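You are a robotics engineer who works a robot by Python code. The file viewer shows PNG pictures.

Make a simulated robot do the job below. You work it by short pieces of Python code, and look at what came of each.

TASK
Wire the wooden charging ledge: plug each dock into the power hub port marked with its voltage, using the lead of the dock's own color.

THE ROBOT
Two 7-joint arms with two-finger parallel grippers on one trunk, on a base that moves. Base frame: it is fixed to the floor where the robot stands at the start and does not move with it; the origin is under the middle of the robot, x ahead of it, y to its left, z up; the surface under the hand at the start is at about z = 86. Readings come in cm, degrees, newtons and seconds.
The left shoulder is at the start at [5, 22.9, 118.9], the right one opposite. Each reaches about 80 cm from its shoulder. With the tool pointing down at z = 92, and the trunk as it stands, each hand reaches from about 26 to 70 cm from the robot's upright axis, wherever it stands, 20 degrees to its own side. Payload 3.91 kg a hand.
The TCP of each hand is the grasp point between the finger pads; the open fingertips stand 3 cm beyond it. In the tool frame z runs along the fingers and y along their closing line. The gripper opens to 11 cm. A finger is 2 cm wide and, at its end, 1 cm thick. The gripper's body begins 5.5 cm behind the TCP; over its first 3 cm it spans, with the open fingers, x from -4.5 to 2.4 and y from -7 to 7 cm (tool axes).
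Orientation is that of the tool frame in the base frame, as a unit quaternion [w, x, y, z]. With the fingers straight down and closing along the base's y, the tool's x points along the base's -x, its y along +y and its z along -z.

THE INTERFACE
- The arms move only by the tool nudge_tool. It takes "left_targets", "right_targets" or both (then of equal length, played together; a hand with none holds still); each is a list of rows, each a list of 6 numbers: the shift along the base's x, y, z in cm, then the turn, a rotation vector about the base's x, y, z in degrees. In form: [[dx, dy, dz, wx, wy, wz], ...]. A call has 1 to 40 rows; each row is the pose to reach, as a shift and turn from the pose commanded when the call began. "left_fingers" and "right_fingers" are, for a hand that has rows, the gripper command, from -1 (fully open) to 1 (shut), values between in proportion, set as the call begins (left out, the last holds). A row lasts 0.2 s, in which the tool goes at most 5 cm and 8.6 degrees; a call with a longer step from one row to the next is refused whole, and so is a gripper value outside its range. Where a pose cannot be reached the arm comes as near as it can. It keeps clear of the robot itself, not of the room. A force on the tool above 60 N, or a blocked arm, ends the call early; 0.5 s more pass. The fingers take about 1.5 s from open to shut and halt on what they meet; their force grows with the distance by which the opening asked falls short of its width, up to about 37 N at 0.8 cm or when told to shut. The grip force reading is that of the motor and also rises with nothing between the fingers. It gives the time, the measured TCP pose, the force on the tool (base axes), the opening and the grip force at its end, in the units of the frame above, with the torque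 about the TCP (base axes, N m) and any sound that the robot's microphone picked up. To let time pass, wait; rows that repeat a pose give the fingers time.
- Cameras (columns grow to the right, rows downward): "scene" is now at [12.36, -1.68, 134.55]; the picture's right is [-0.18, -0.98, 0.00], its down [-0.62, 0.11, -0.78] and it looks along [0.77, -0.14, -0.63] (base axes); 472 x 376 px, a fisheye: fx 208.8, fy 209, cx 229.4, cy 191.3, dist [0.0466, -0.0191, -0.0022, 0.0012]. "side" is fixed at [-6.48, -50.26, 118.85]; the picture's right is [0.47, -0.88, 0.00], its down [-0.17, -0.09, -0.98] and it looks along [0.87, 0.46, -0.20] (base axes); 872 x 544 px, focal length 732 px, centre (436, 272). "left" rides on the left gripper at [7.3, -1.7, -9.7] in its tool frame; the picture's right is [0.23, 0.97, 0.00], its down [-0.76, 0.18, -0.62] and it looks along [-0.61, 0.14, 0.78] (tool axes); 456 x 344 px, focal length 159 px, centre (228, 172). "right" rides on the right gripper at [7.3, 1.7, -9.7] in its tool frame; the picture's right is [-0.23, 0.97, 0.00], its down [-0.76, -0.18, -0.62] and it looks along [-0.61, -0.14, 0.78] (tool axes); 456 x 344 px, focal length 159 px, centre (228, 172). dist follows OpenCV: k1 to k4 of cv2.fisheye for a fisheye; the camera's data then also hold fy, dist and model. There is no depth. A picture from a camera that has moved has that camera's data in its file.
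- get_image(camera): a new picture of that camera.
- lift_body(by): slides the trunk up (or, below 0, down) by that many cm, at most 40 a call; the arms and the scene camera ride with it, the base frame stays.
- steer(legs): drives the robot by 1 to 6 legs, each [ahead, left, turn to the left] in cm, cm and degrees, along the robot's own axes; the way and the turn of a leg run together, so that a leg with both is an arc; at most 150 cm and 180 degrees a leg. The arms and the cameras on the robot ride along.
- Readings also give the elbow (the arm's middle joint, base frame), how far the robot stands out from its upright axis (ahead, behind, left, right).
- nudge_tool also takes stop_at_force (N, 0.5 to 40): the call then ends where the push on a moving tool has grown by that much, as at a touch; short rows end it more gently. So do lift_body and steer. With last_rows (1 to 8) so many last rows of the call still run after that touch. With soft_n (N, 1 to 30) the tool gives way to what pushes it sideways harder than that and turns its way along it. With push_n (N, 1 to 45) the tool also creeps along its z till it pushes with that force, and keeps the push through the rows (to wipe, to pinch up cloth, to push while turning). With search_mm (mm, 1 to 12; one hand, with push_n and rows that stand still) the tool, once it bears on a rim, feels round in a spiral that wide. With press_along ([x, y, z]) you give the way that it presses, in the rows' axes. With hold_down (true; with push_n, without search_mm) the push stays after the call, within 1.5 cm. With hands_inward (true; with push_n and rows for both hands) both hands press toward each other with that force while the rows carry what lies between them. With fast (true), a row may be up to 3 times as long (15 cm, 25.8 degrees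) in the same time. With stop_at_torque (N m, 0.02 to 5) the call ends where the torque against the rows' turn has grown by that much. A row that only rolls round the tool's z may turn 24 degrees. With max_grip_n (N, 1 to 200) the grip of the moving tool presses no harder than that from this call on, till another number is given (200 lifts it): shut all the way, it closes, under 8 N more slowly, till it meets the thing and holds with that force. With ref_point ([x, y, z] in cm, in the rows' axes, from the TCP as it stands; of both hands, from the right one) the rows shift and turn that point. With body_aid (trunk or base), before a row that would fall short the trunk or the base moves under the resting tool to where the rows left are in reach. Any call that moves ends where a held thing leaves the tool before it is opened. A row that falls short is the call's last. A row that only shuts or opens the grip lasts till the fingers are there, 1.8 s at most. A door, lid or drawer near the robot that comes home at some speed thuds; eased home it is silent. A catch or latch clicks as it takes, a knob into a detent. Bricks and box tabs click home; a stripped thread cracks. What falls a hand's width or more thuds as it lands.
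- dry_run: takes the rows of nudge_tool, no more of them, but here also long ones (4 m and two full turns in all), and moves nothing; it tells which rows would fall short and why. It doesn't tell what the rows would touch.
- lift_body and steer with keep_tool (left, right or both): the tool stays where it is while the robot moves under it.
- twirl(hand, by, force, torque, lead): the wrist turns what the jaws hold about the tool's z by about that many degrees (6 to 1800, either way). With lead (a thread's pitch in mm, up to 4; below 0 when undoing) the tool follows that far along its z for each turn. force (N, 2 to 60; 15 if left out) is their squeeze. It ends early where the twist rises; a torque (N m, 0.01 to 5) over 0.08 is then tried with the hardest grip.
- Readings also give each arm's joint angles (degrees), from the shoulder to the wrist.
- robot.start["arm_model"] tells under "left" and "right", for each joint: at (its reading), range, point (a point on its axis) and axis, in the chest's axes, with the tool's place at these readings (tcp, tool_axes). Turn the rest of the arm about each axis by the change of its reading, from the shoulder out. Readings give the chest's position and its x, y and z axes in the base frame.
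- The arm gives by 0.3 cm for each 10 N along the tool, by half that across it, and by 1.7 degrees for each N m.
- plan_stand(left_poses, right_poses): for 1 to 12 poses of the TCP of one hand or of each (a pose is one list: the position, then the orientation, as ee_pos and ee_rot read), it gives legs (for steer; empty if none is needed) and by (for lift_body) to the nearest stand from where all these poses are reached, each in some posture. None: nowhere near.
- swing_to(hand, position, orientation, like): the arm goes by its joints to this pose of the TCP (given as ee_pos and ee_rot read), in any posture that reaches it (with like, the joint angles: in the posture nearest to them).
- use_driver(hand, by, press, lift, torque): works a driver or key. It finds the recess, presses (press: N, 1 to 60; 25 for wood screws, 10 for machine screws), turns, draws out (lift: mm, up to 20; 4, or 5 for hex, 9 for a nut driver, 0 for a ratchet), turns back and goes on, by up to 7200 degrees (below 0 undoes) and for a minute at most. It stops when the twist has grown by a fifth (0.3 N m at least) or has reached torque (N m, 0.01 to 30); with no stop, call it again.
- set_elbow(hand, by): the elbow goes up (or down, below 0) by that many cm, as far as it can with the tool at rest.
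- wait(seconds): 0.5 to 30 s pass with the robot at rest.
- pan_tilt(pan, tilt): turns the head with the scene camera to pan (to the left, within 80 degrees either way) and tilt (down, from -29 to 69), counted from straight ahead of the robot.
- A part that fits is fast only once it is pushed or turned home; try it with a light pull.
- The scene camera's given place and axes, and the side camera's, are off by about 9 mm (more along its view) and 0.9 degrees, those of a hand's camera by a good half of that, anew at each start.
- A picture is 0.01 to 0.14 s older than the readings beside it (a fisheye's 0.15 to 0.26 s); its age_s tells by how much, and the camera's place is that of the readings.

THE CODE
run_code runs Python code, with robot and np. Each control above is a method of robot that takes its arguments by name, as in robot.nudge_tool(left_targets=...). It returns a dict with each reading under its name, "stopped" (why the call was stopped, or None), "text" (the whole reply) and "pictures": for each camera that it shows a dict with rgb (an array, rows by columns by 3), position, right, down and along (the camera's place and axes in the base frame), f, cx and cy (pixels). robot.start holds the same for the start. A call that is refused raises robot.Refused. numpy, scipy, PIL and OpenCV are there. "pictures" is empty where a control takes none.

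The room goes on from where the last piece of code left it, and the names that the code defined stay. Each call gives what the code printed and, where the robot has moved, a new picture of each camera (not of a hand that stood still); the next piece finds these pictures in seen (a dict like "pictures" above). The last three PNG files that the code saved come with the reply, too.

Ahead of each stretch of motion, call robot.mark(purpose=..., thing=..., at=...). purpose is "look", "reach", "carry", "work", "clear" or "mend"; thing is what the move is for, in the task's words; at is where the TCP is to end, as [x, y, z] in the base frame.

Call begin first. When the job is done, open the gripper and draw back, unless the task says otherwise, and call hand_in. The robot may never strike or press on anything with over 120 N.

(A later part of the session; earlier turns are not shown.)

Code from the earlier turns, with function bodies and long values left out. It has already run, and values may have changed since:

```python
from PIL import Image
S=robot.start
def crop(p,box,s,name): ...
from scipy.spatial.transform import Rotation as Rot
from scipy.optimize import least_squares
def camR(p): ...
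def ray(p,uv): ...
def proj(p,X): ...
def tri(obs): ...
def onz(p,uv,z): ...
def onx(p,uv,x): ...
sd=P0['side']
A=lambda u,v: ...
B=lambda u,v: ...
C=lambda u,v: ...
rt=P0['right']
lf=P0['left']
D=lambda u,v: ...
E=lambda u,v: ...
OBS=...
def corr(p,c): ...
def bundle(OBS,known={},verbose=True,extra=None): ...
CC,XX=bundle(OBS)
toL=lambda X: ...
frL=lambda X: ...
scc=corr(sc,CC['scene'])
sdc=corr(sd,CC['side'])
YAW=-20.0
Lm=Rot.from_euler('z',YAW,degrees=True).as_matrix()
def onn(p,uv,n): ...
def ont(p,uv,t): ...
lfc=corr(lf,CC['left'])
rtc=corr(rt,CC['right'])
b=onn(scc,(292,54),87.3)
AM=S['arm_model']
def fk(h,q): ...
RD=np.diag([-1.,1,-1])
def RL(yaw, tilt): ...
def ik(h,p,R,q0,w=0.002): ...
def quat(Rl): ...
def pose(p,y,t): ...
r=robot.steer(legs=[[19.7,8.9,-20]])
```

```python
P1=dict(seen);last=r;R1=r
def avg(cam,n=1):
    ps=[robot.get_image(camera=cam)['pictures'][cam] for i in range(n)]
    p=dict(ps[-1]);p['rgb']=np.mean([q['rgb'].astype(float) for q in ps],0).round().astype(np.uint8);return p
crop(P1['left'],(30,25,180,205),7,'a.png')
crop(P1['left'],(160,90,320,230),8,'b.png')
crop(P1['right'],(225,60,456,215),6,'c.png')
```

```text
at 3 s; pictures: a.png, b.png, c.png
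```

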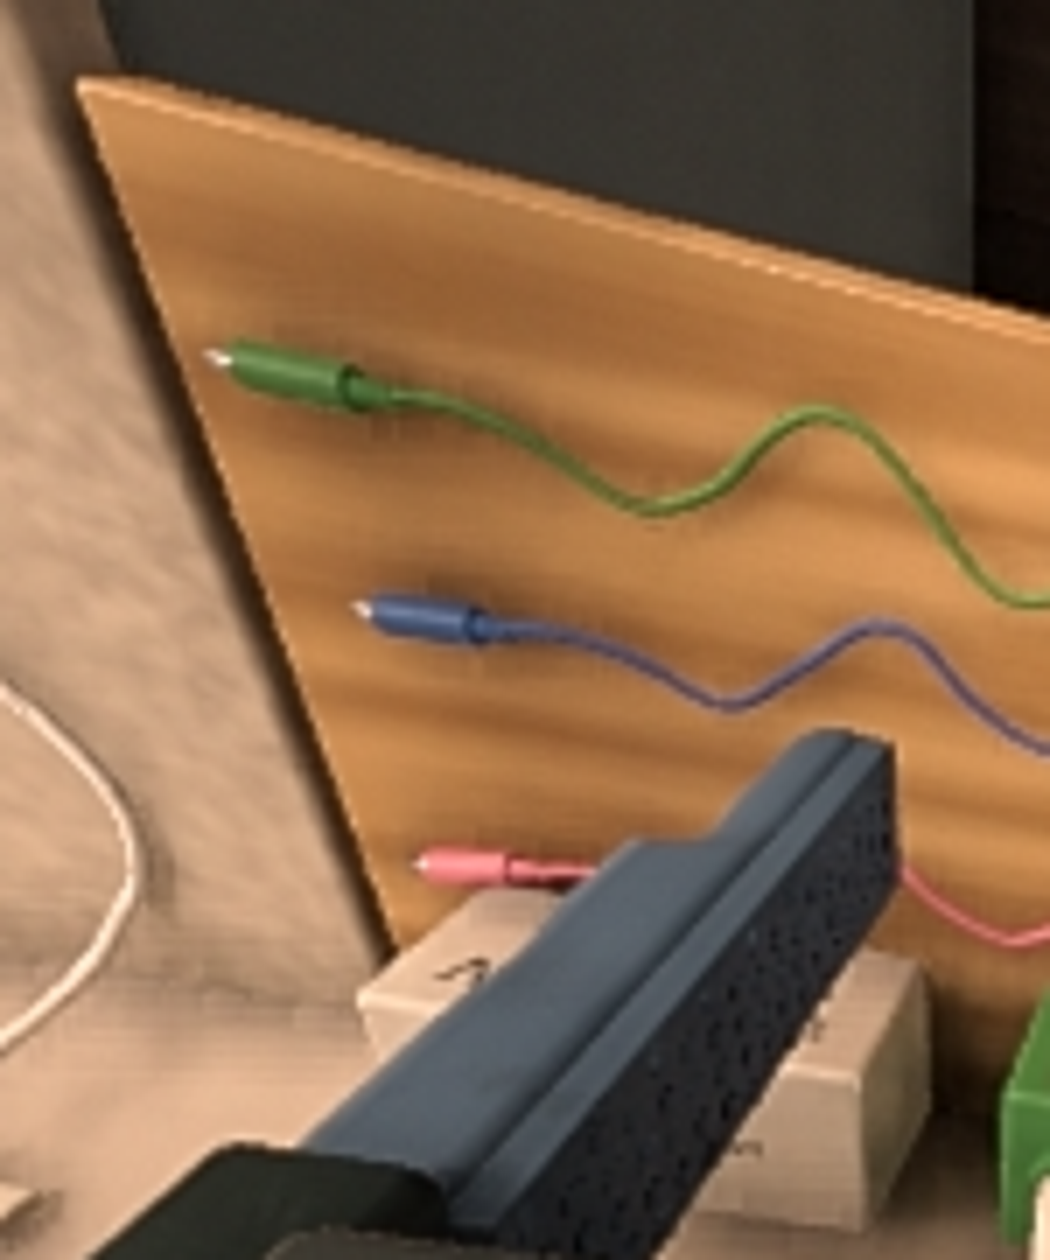

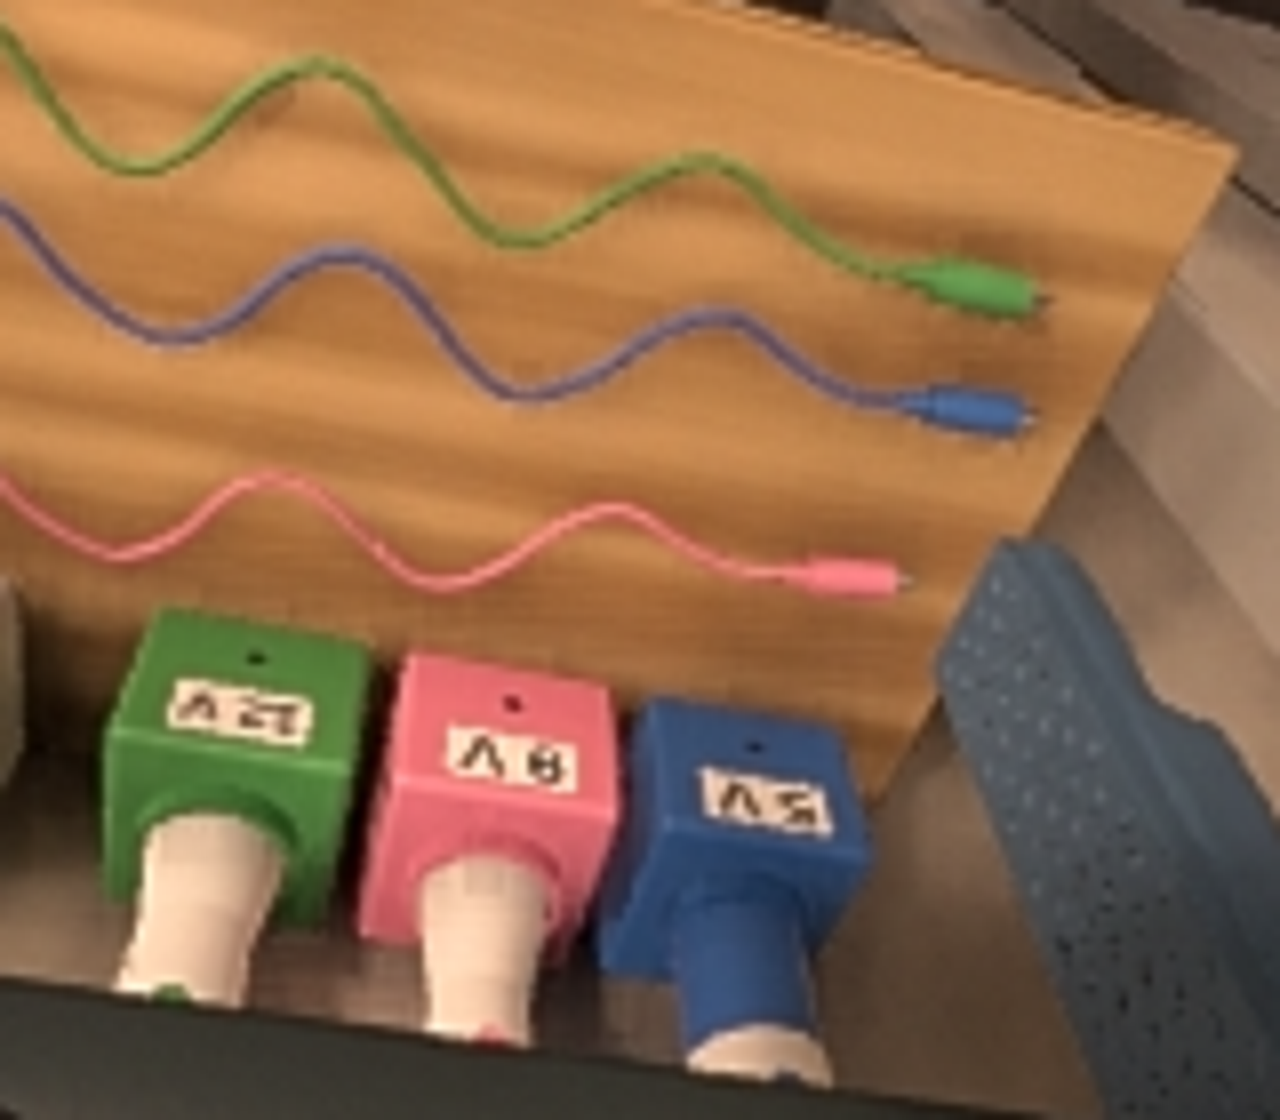

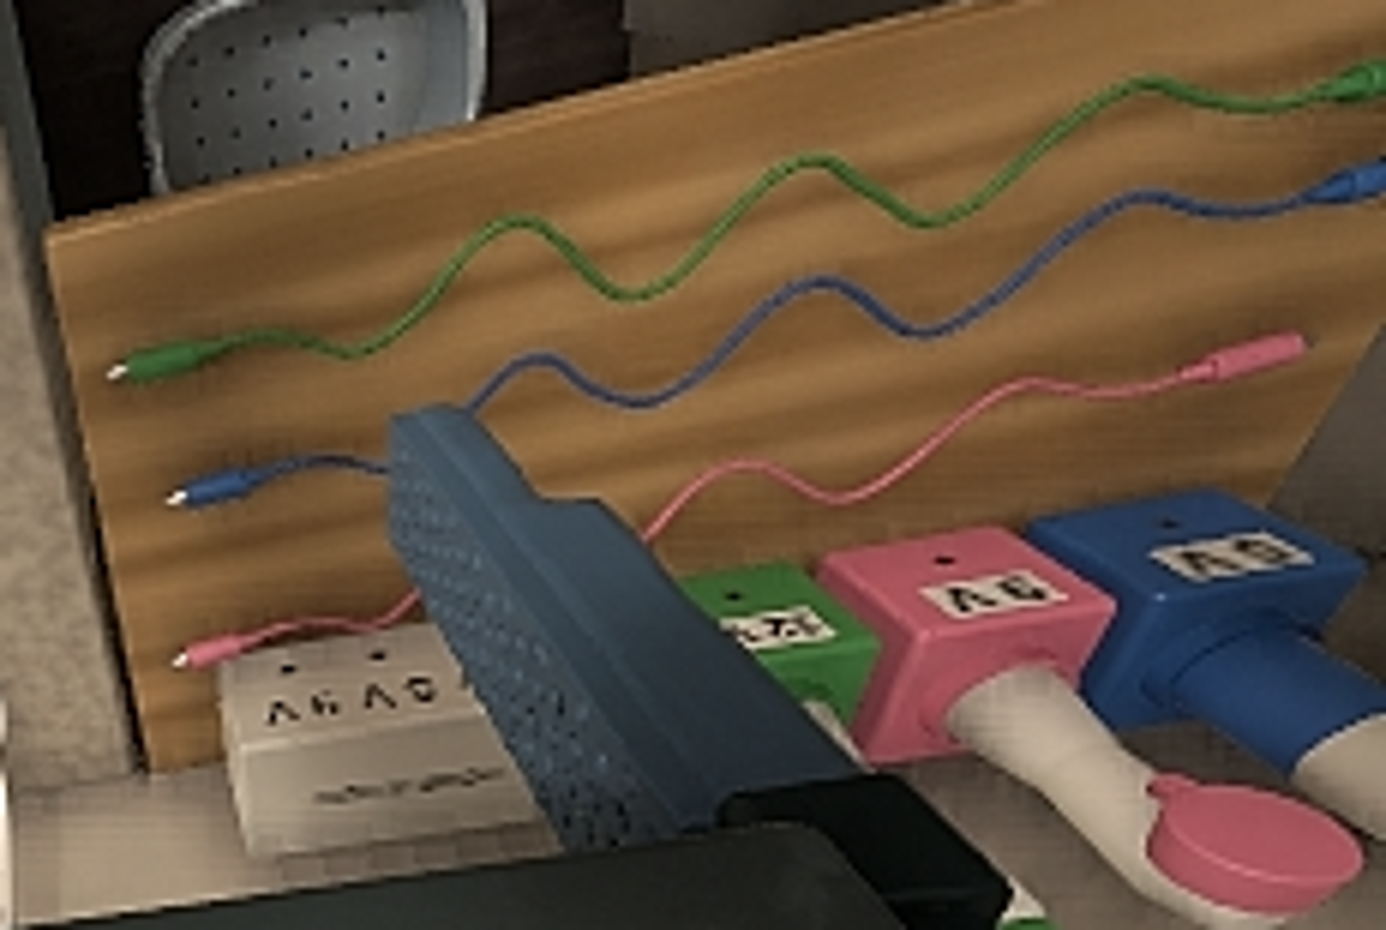

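```python
crop(P1['scene'],(100,150,325,280),6,'a.png')
crop(P1['side'],(305,110,425,215),10,'b.png')
crop(P1['side'],(500,50,710,200),6,'c.png')
```

```text
at 3 s; pictures: a.png, b.png, c.png
```

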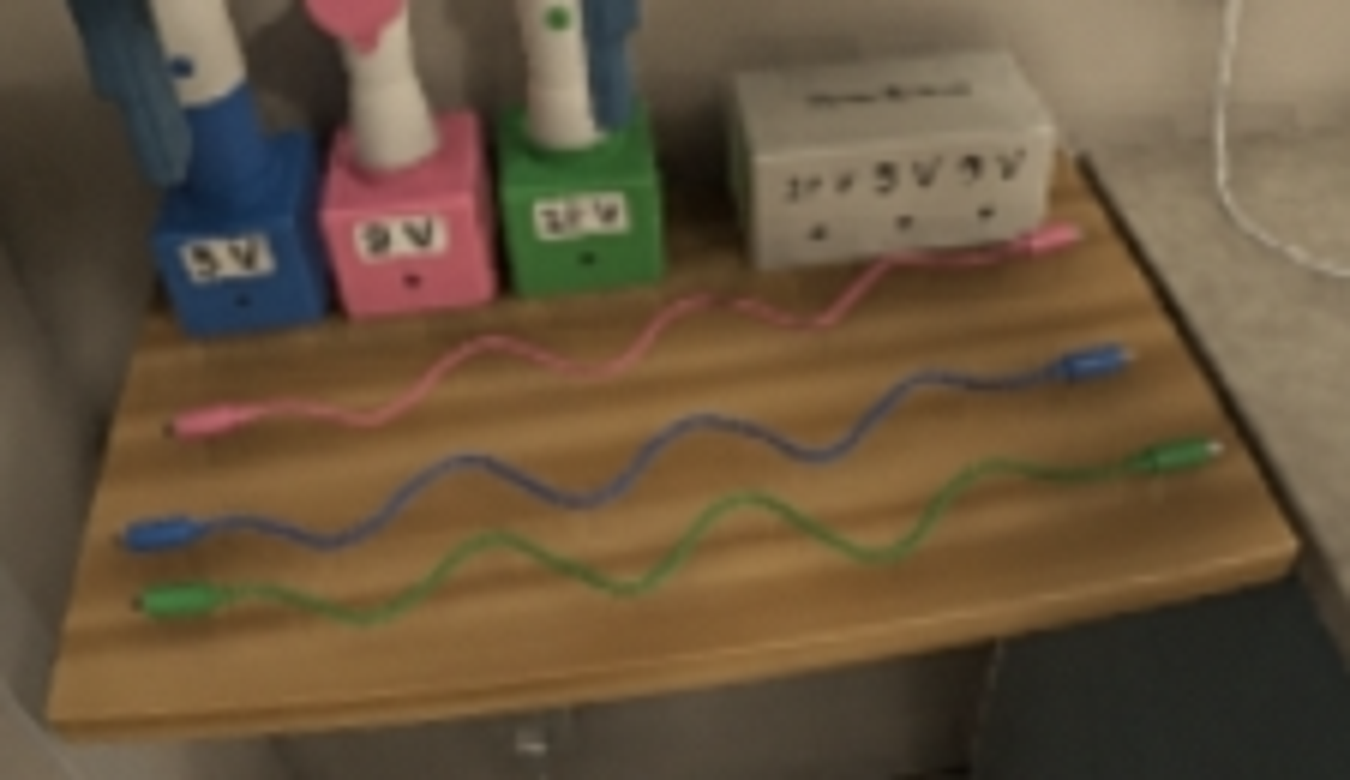

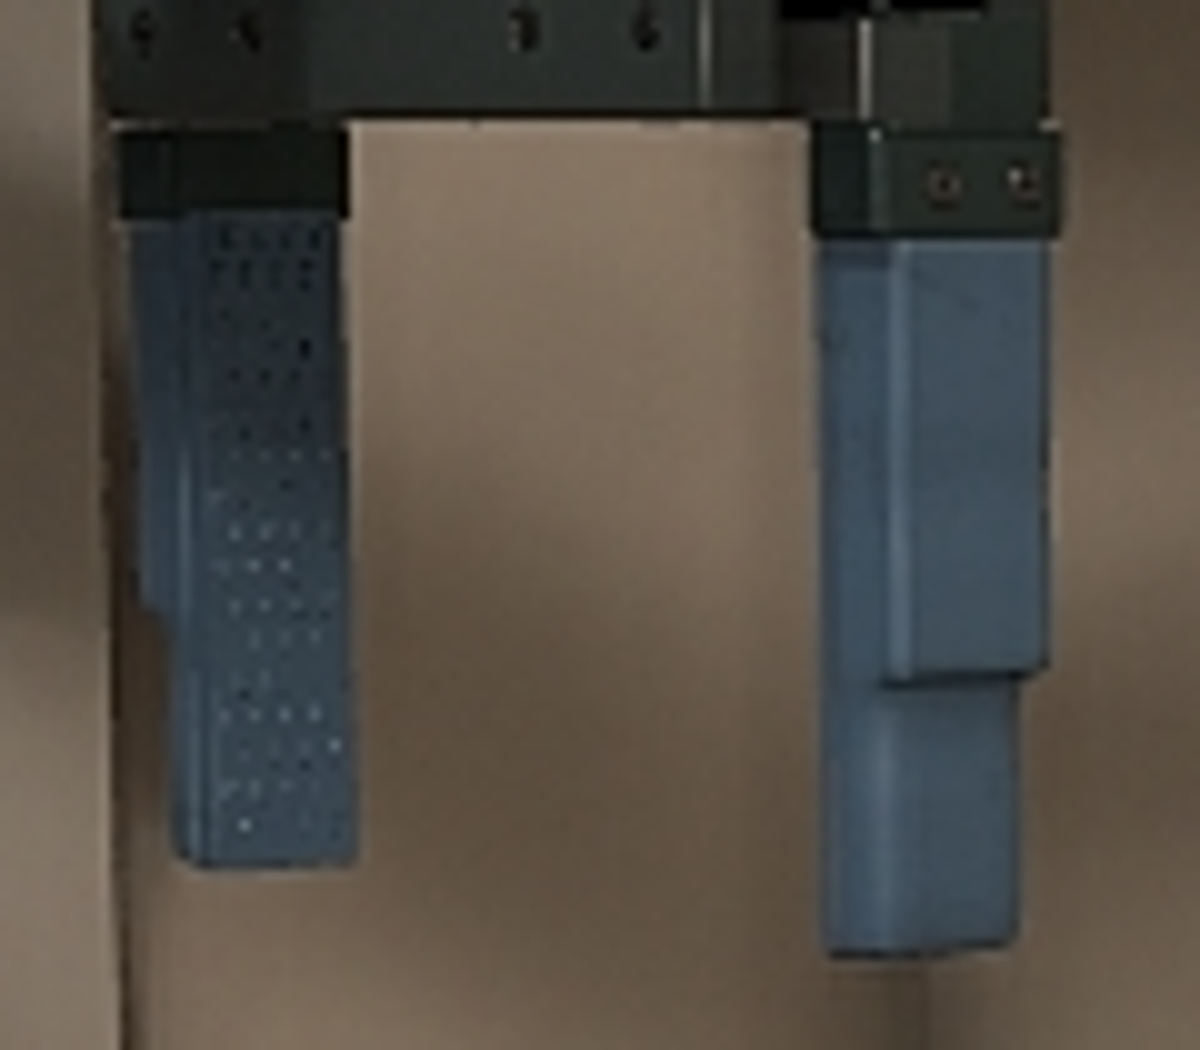

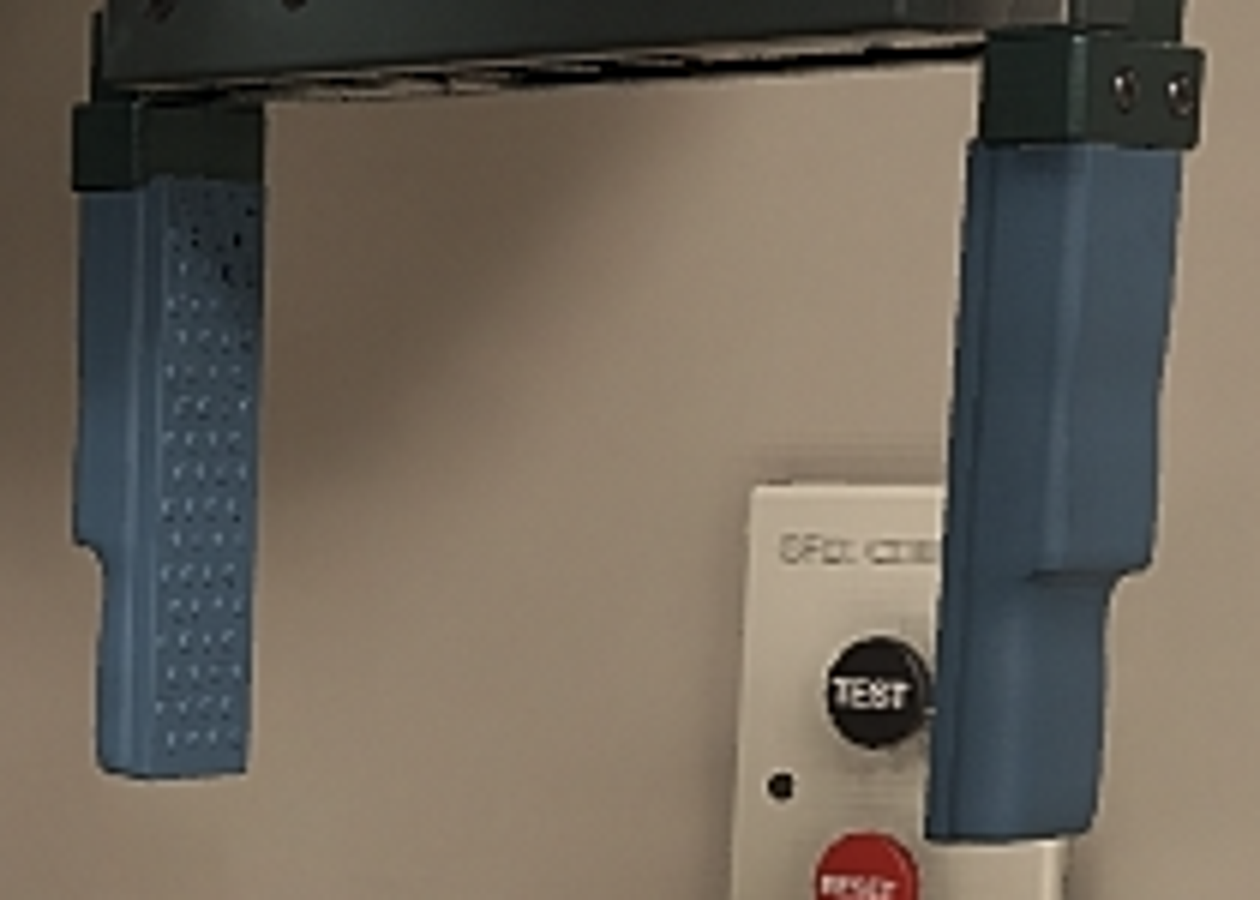

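```python
OBS=[(o[0],o[1],o[2],o[3]+(0 if o[1]=='scene' else .5),.5) for o in OBS if o[0] not in('reset',) and not(o[0].startswith('ledge') and o[1]=='side')]
def add(cam,pic,box,s,d,sig=.4):
    for k,uv in d.items(): OBS.append((k,cam,pic,np.array(box[:2])+np.array(uv)/s-(.5 if cam=='scene' else 0),sig))
add('left',P1['left'],(30,25),7,{'ledgeFR':(77,85),'gR':(290,376),'bR':(425,619),'pR':(466,867)})
add('left',P1['left'],(160,90),8,{'ledgeFL':(1240,156),'gL':(986,287),'bL':(978,411),'pL':(855,578),'dG':(256,657),'dP':(514,703),'dB':(754,747)})
add('right',P1['right'],(225,60),6,{'ledgeFR':(47,238),'gR':(166,362),'bR':(216,488),'pR':(213,651),'pL':(1257,356),'h9':(288,668),'h5':(378,655),'dG':(734,596),'dP':(945,560),'dB':(1168,524),'ledgeBR':(150,773)})
add('scene',P1['scene'],(100,150),6,{'dB':(242,301),'dP':(413,280),'dG':(587,258),'h12':(820,233),'h5':(904,222),'h9':(987,213),'pL':(205,423),'bL':(158,535),'gL':(178,600),'pR':(1052,238),'bR':(1094,362),'gR':(1180,454),'ledgeFL':(48,718),'ledgeFR':(1299,541)})
def toolpose(r,h):
    w,x,y,z=r[h+'_ee_rot'];return np.array(r[h+'_ee_pos'],float),Rot.from_quat([x,y,z,w]).as_matrix()
KN={}
for h in('left','right'):
    p,R=toolpose(R1,h)
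    for sx in(1,-1):
        for sy in(1,-1): KN[f'{h}1_{sx}_{sy}']=p+R@np.array([sx*1.0,sy*5.5,3.0])
add('side',P1['side'],(305,110),10,{'left1_1_1':(212,866),'left1_-1_1':(358,862),'left1_1_-1':(826,957)},.7)
add('side',P1['side'],(500,50),6,{'right1_1_1':(148,779),'right1_-1_1':(246,772),'right1_1_-1':(926,839)},.7)
add('left',P1['left'],(30,25),7,{'left1_1_-1':(893,743),'left1_-1_-1':(902,890)},.7)
add('left',P1['left'],(160,90),8,{'left1_1_1':(1003,537),'left1_-1_1':(934,668)},.7)
add('right',P1['right'],(225,60),6,{'right1_1_1':(390,418),'right1_-1_1':(388,540)},.7)
add('right',P1['right'],(0,0),1,{'right1_1_-1':(164.7,155.5),'right1_-1_-1':(173.4,171.5)},1)
def extra(X,cc):
    z=np.array([X[k][2] for k in('dB','dP','dG','h12','h5','h9')]);z2=np.array([X[k][2] for k in('pL','bL','gL','pR','bR','gR')])
    return np.r_[(z-z.mean())/.03,(z2-z2.mean())/.05]
CC,XX=bundle(OBS,KN,extra=extra)
for k in XX:
    if k not in KN: print(k,toL(XX[k]))
```

```text
side [ 0.19 -0.16 -0.56 -0.4   0.34 -0.04]
scene [ 0.15 -0.26  0.61 -0.21  0.18  0.62]
left [ 0.46 -0.53  0.37 -0.01  0.36  0.26]
right [ 0.33 -0.13  0.41  0.12 -0.53 -0.29]
res ledgeFR right [-0.94  0.72]
res left1_1_-1 side [-2.31 -0.36]
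res right1_1_1 side [1.07 0.02]
res right1_-1_1 side [ 1.58 -0.16]
res right1_1_-1 side [-1.17  0.2 ]
res left1_-1_1 left [-0.92  0.48]
res right1_-1_-1 right [1.13 0.4 ]
bL [67.02 31.65 86.57]
bR [ 70.12 -12.73  86.55]
dB [80.74 28.76 88.22]
dG [80.59 10.72 88.23]
dP [80.64 19.75 88.22]
gL [63.28 30.14 86.58]
gR [ 63.57 -14.35  86.55]
h12 [80.47 -1.3  88.23]
h5 [80.42 -5.83 88.22]
h9 [ 80.37 -10.36  88.23]
ledgeBR [ 88.45 -18.43  85.87]
ledgeFL [58.42 35.96 85.5 ]
ledgeFR [ 58.06 -18.13  85.41]
pL [73.84 30.32 86.58]
pR [ 79.49 -13.88  86.57]
at 3 s; pictures: none, as the robot has not moved
```

```python
def cp(cam,pic): return corr(pic,CC[cam])
def px(box,s,u,v): return np.array([box[0]+u/s,box[1]+v/s])
sdc=cp('side',sd);l1=cp('left',P1['left']);r1=cp('right',P1['right'])
print('green TFR',toL(tri([(sdc,A(1002,250)+.5),(l1,px((160,90),8,107,733))])[0]))
print('green BFR',toL(tri([(sdc,A(997,450)+.5),(l1,px((160,90),8,160,606))])[0]))
print('pink TFR',toL(tri([(sdc,A(797,197)+.5),(l1,px((160,90),8,385,777)),(r1,px((225,60),6,915,634))])[0]))
print('brush',toL(tri([(sdc,(479,235)),(r1,px((225,60),6,1255,838))])[0]))
from scipy.interpolate import CubicSpline,PchipInterpolator
def curL(h):
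    p,R=toolpose(last,h);return toL(p),Lm.T@R
def rows_for(h,wps,v=3.0,w=7.5,nmin=2,hold=0):
    p0,R0=curL(h)
    W=[np.zeros(6)]+[np.r_[frL(np.array(p)-p0),frL(np.degrees(Rot.from_matrix(R@R0.T).as_rotvec()))] for p,R in wps]
    W=np.array(W);d=np.diff(W,axis=0)
    c=np.maximum(np.linalg.norm(d[:,:3],axis=1)/v,np.linalg.norm(d[:,3:],axis=1)/w)+1e-3
    s=np.r_[0,np.cumsum(c)];f=PchipInterpolator(s,W)
    n=max(nmin,int(np.ceil(s[-1]*1.15)))
    while True:
        u=np.arange(n+1)/n;e=0.5*u+0.5*(3*u**2-2*u**3)
        Q=f(e*s[-1]);dq=np.diff(Q,axis=0)
        if np.linalg.norm(dq[:,:3],axis=1).max()<4.9 and np.linalg.norm(dq[:,3:],axis=1).max()<8.5: break
        n+=1
    return Q[1:].tolist()+[Q[-1].tolist()]*hold
gcmd=lambda gap:float(np.clip(1-2*gap/11,-1,1))
def rep(h,r=None):
    r=r or last;p,R=toolpose(r,h);R=Lm.T@R
    e=Rot.from_matrix(R@RD).as_euler('ZYX',degrees=True)
    print(h,'t',r['time_s'],'L',toL(p),'yaw,tilt,roll',e*[1,-1,1],'F',toL(r[h+'_wrist_force']),'T',toL(r[h+'_wrist_torque']),'gap',r[h+'_finger_gap'],r[h+'_finger_force'],'stop',r['stopped'])
    std=set(S.keys())
    for k in r:
        if k not in std: print('   ',k,r[k])
    print('    q',r[h+'_joint angles'],'elbow',toL(r[h+'_elbow']))
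def go(h,wps,gap=None,v=3.0,w=7.5,nmin=2,hold=0,**kw):
    global last
    a={h+'_targets':rows_for(h,wps,v,w,nmin,hold)}
    if gap is not None:a[h+'_fingers']=gcmd(gap)
    last=robot.nudge_tool(**a,**kw);rep(h);return last
def dry(h,wps):
    print(robot.dry_run(**{h+'_targets':rows_for(h,wps)})['text'])
def at(P,R,G): return (np.array(P)-R@np.array(G),R)
G0=np.array([0,0,2.62])
Rg=RL(90,15)
wp=[at([70,26,98],RL(70,12),G0),at([73.7,29.9,90.6],Rg,G0)]
dry('left',wp)
```

```text
green TFR [80.71  6.88 92.82]
green BFR [80.81  6.96 86.08]
pink TFR [80.64 15.59 92.78]
brush [ 82.66  19.85 103.56]
every row is in reach
at 3 s; pictures: scene, side
```

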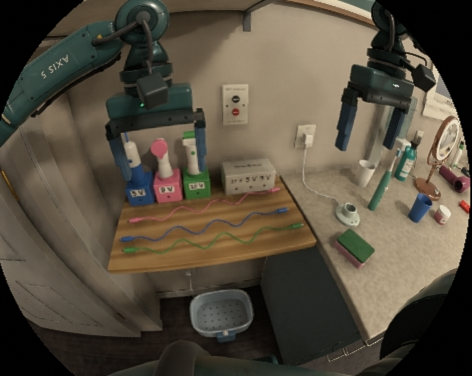

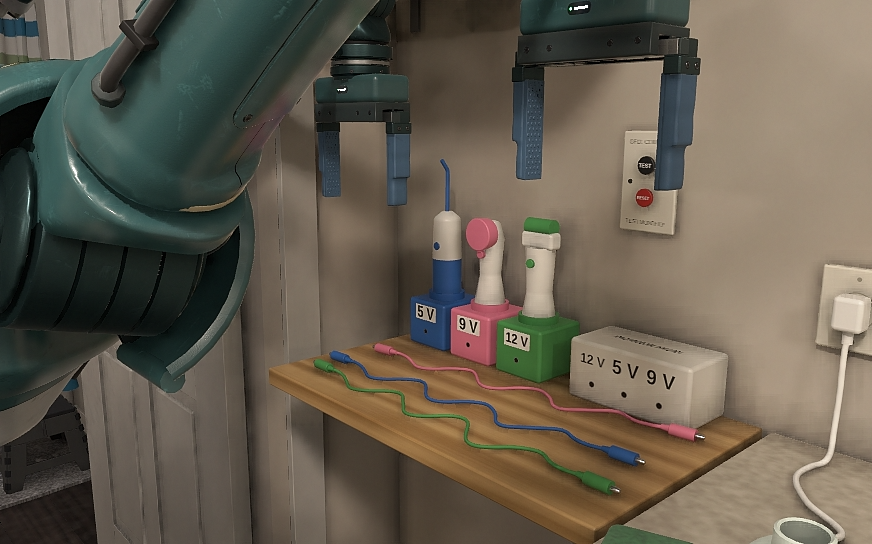

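```python
robot.mark(purpose='reach',thing='pink lead, dock end',at=list(frL(at([73.84,29.9,86.58],Rg,G0)[0])))
go('left',wp,gap=3.6)
R2=last;P2={c:avg(c,3) for c in('left','side','scene')}
crop(P2['left'],(120,60,340,230),6,'a.png')
crop(P2['side'],(320,250,460,380),8,'b.png')
```

```text
left t 6.7 L [73.9  29.06 93.11] yaw,tilt,roll [90.21 15.11 -0.09] F [-0.82 -0.09  0.5 ] T [ 0.   -0.01  0.01] gap 3.55 0.1 stop None
    left joints allow a turn about the tool's z of [130.0, -210.0]
    q [99.3, 21.2, -109.0, 70.8, -86.8, 89.5, -41.9] elbow [ 52.17  44.36 116.83]
at 7 s; pictures: scene, left, side, a.png, b.png
```

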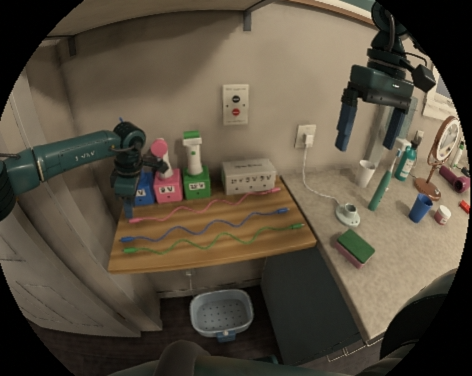

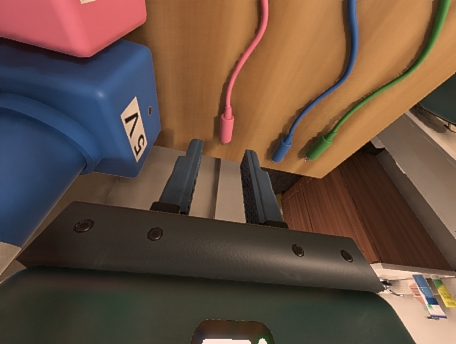

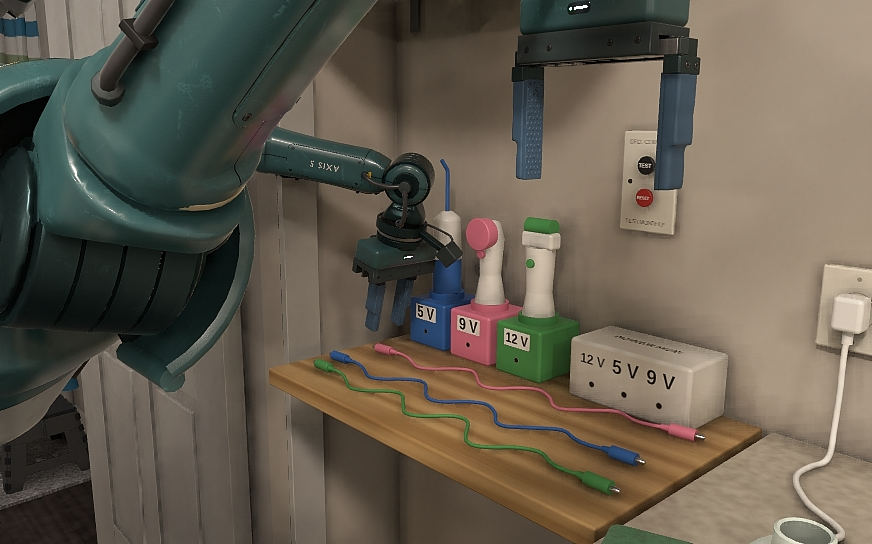

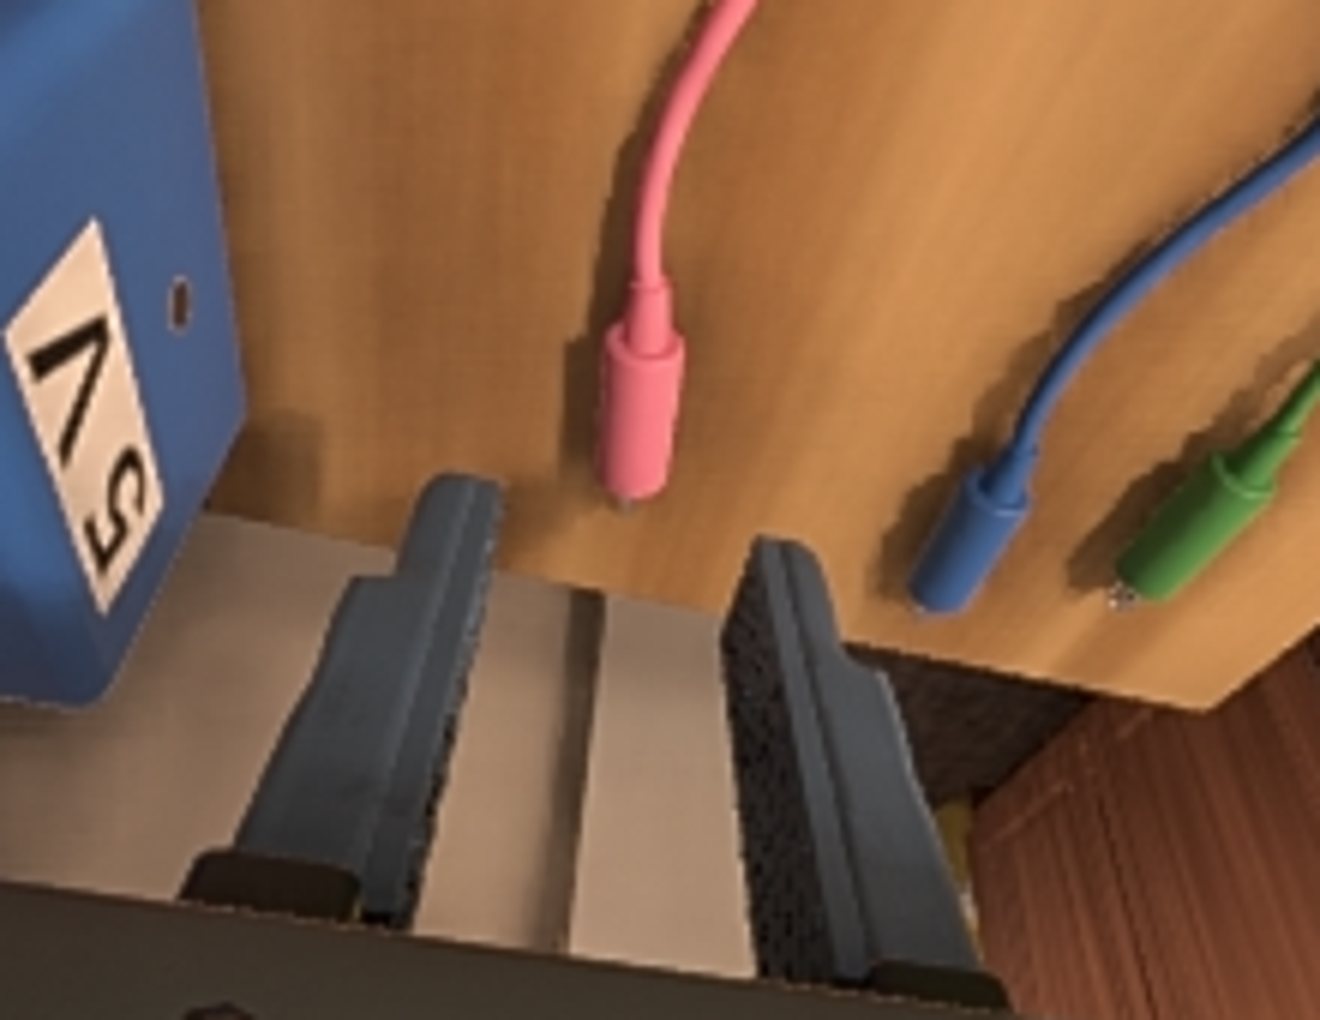

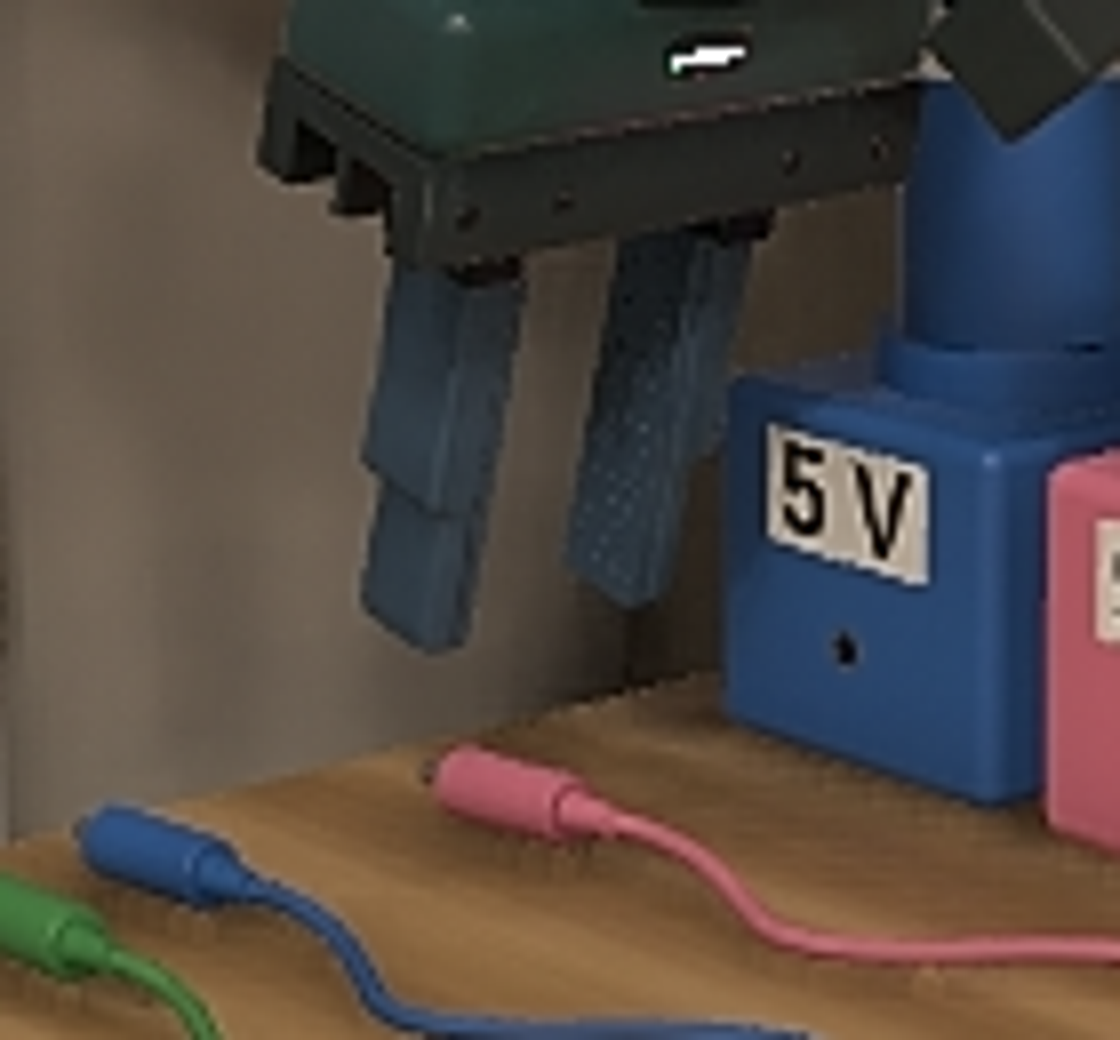

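```python
def addtips(tag,r,h):
    p,R=toolpose(r,h);g=r[h+'_finger_gap']/2
    for sx in(1,-1):
        for sy in(1,-1): KN[f'{tag}_{sx}_{sy}']=p+R@np.array([sx*1.0,sy*g,3.0])
addtips('l2',R2,'left')
add('left',P2['left'],(120,60),6,{'dB':(179,303),'ledgeFL':(1205,711),'l2_1_-1':(502,480),'l2_1_1':(757,535),'l2_-1_1':(721,628)},.6)
add('left',P2['left'],(120,60),6,{'pL':(638,415),'bL':(968,547),'gL':(1196,529)},1)
add('side',P2['side'],(320,250),8,{'l2_1_-1':(632,611),'l2_-1_-1':(565,566),'l2_1_1':(466,647)},.5)
CC,XX=bundle(OBS,KN,extra=extra)
for k in XX:
    if k not in KN: print(k,toL(XX[k]))
l2=cp('left',P2['left']);zp=XX['pL'][2]
for k,a,b in(('p',(645,345),(633,478)),('b',(999,493),(939,595)),('g',(1245,478),(1148,577))):
    a=toL(onz(l2,px((120,60),6,*a),zp));b=toL(onz(l2,px((120,60),6,*b),zp));print(k,a,b,np.linalg.norm(b-a),np.degrees(np.arctan2(*(b-a)[1::-1])))
from PIL import ImageDraw
def circ(c,d,r):
    d=np.array(d)/np.linalg.norm(d);u=np.cross(d,[0,0,1.]);u/=np.linalg.norm(u);v=np.cross(d,u)
    return [np.array(c)+r*(np.cos(a)*u+np.sin(a)*v) for a in np.linspace(0,2*np.pi,25)]
PLr,PLl,PINl,PINr=.7,3.2,1.0,.26
def plugm(c,d):
    c=np.array(c);d=np.array(d)/np.linalg.norm(d)
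    return [circ(c-d*PLl/2,d,PLr),circ(c+d*PLl/2,d,PLr),circ(c+d*(PLl/2+PINl),d,PINr)]
def over(cam,pic,box,s,lines,name=None,gain=1.0):
    im=Image.fromarray(np.clip(pic['rgb']*float(gain),0,255).astype(np.uint8)).crop(box);im=im.resize((im.width*s,im.height*s),Image.BICUBIC)
    d=ImageDraw.Draw(im);q=cp(cam,pic)
    for L in lines:
        d.line([tuple((proj(q,frL(X))+(.5 if cam=='scene' else 0)-box[:2])*s) for X in L],fill=(255,255,0),width=1)
    if name: im.save(name)
    return im
dv=lambda y,p=0:np.array([np.cos(np.radians(y))*np.cos(np.radians(p)),np.sin(np.radians(y))*np.cos(np.radians(p)),np.sin(np.radians(p))])
Ls=plugm(toL(XX['pL']),dv(98))+plugm(toL(XX['bL']),dv(94))+plugm(toL(XX['gL']),dv(86))
over('left',P2['left'],(200,90,340,180),9,Ls,'a.png');over('side',P2['side'],(300,330,410,385),11,Ls,'b.png')
```

```text
side [ 0.24 -0.09 -0.45 -0.33  0.32 -0.15]
scene [ 0.23 -0.32  0.77 -0.24  0.26  0.55]
left [ 0.39 -0.49  0.42  0.16  0.23  0.19]
right [ 0.35 -0.13  0.39  0.1  -0.62 -0.37]
res ledgeFR right [-0.96  0.76]
res left1_1_-1 side [-2.53 -0.37]
res right1_-1_1 side [ 1.54 -0.15]
res right1_1_-1 side [-1.06  0.25]
res left1_1_-1 left [ 1.7  -0.36]
res left1_-1_-1 left [ 1.13 -0.27]
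res left1_1_1 left [1.04 0.13]
res right1_-1_-1 right [1.26 0.25]
res l2_1_1 left [-1.46 -1.08]
res l2_-1_1 left [-1.61  1.65]
res pL left [0.26 1.23]
res gL left [-0.3   1.29]
res l2_1_1 side [1.07 0.13]
bL [66.91 31.33 86.71]
bR [ 70.03 -12.82  86.7 ]
dB [80.43 28.39 88.4 ]
dG [80.41 10.53 88.4 ]
dP [80.43 19.5  88.39]
gL [63.17 29.82 86.72]
gR [ 63.52 -14.44  86.7 ]
h12 [80.31 -1.44 88.4 ]
h5 [80.27 -5.94 88.39]
h9 [ 80.22 -10.46  88.4 ]
ledgeBR [ 88.22 -18.48  86.12]
ledgeFL [58.29 35.53 85.81]
ledgeFR [ 58.02 -18.2   85.61]
pL [73.68 30.   86.72]
pR [ 79.37 -13.96  86.73]
p [73.93 28.5  86.72] [73.53 31.25 86.72] 2.778409048501645 98.18032536928652
b [67.11 29.81 86.72] [66.88 32.61 86.72] 2.805133691732109 94.70987372781383
g [63.27 28.37 86.72] [63.29 31.   86.72] 2.629328409323617 89.64391914541858
at 7 s; pictures: a.png, b.png
```

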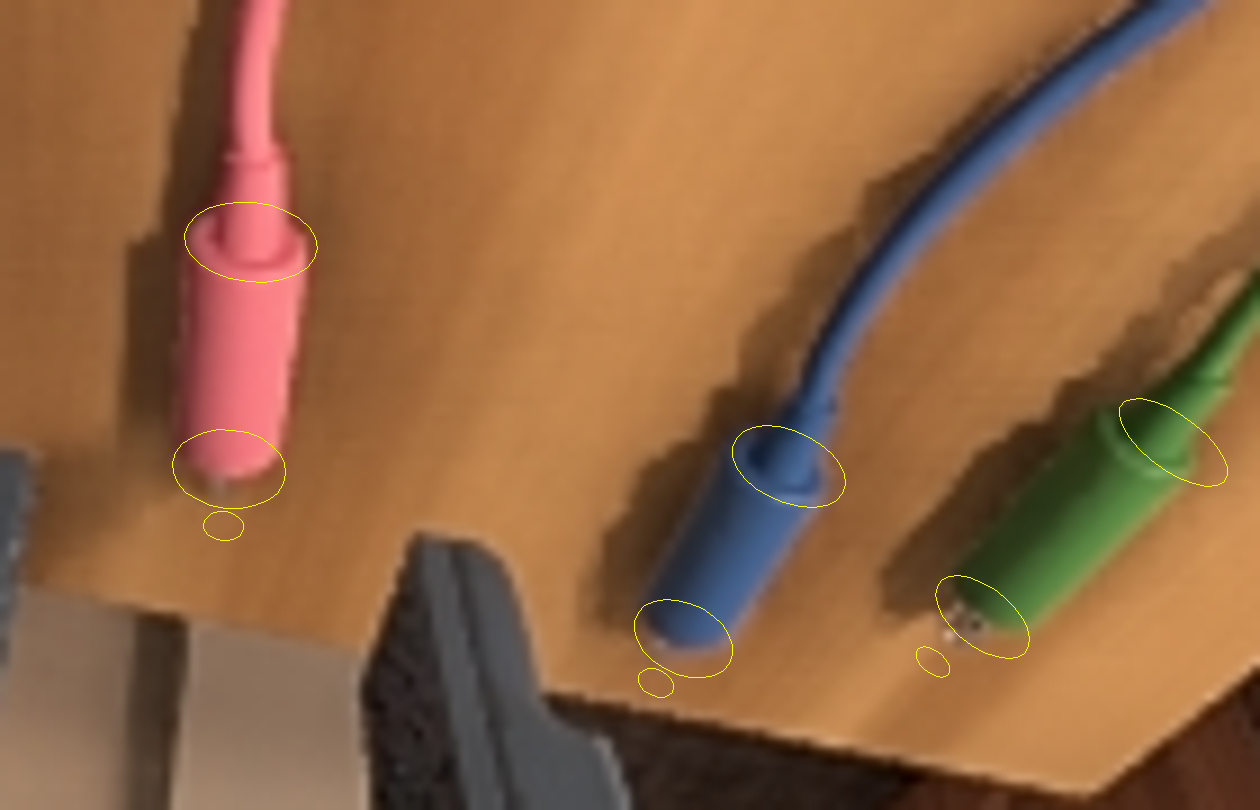

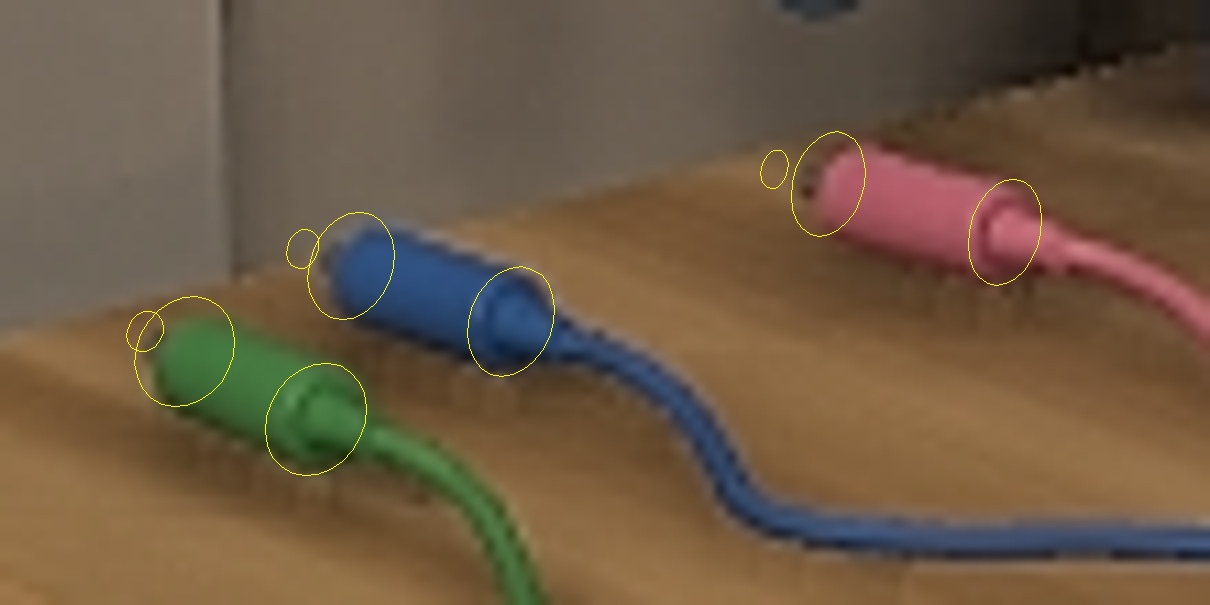

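```python
PLr,PLl,PINl,PINr=.6,2.8,.9,.2
TILT=12
G0=np.array([0,0,3-(0.6-0.06-np.sin(np.radians(TILT)))/np.cos(np.radians(TILT))]);print(G0)
def goslow(h,p,R,tail=(.45,.25,.1,0),v=1.0,**kw):
    # straight move whose last rows are short
    global last
    p0,R0=curL(h);d=frL(np.array(p)-p0);L=np.linalg.norm(d);w=frL(np.degrees(Rot.from_matrix(R@R0.T).as_rotvec()))
    n=max(1,int(np.ceil((L-tail[0])/v)),int(np.ceil(np.linalg.norm(w)/7)))
    rows=[list(np.r_[d*(L-tail[0])/L*i/n,w*min(1,1.3*i/n)]) for i in range(1,n+1)]+[list(np.r_[d*(L-t)/L,w]) for t in tail[1:]]
    last=robot.nudge_tool(**{h+'_targets':rows},**kw);rep(h);return last
goslow('left',*at([73.76,29.62,86.7],RL(98.2,TILT),G0),stop_at_force=4)
R3=last;P3={c:avg(c,3) for c in('left','side')}
def fing(h,r=None):
    r=r or last;p,R=toolpose(r,h);g=r[h+'_finger_gap']/2
    return [[toL(p+R@np.array([x,s*g,z])) for x,z in((1,0),(1,3),(-1,3),(-1,0))] for s in(1,-1)]
Ls=plugm([73.71,29.93,86.7],dv(98))+fing('left')
over('left',P3['left'],(160,100,290,200),9,Ls,'a.png');over('side',P3['side'],(340,300,440,375),12,Ls,'b.png')
```

```text
[0.   0.   2.66]
left t 8.9 L [73.7  29.12 89.38] yaw,tilt,roll [97.92 12.18 -0.1 ] F [-0.34 -1.4  -0.4 ] T [-0.02  0.    0.  ] gap 3.55 0.1 stop None
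    left joints allow a turn about the tool's z of [130.0, -210.0]
    q [95.1, 21.8, -108.9, 69.2, -86.6, 85.8, -35.4] elbow [ 52.49  44.73 114.55]
at 9 s; pictures: scene, left, side, a.png, b.png
```

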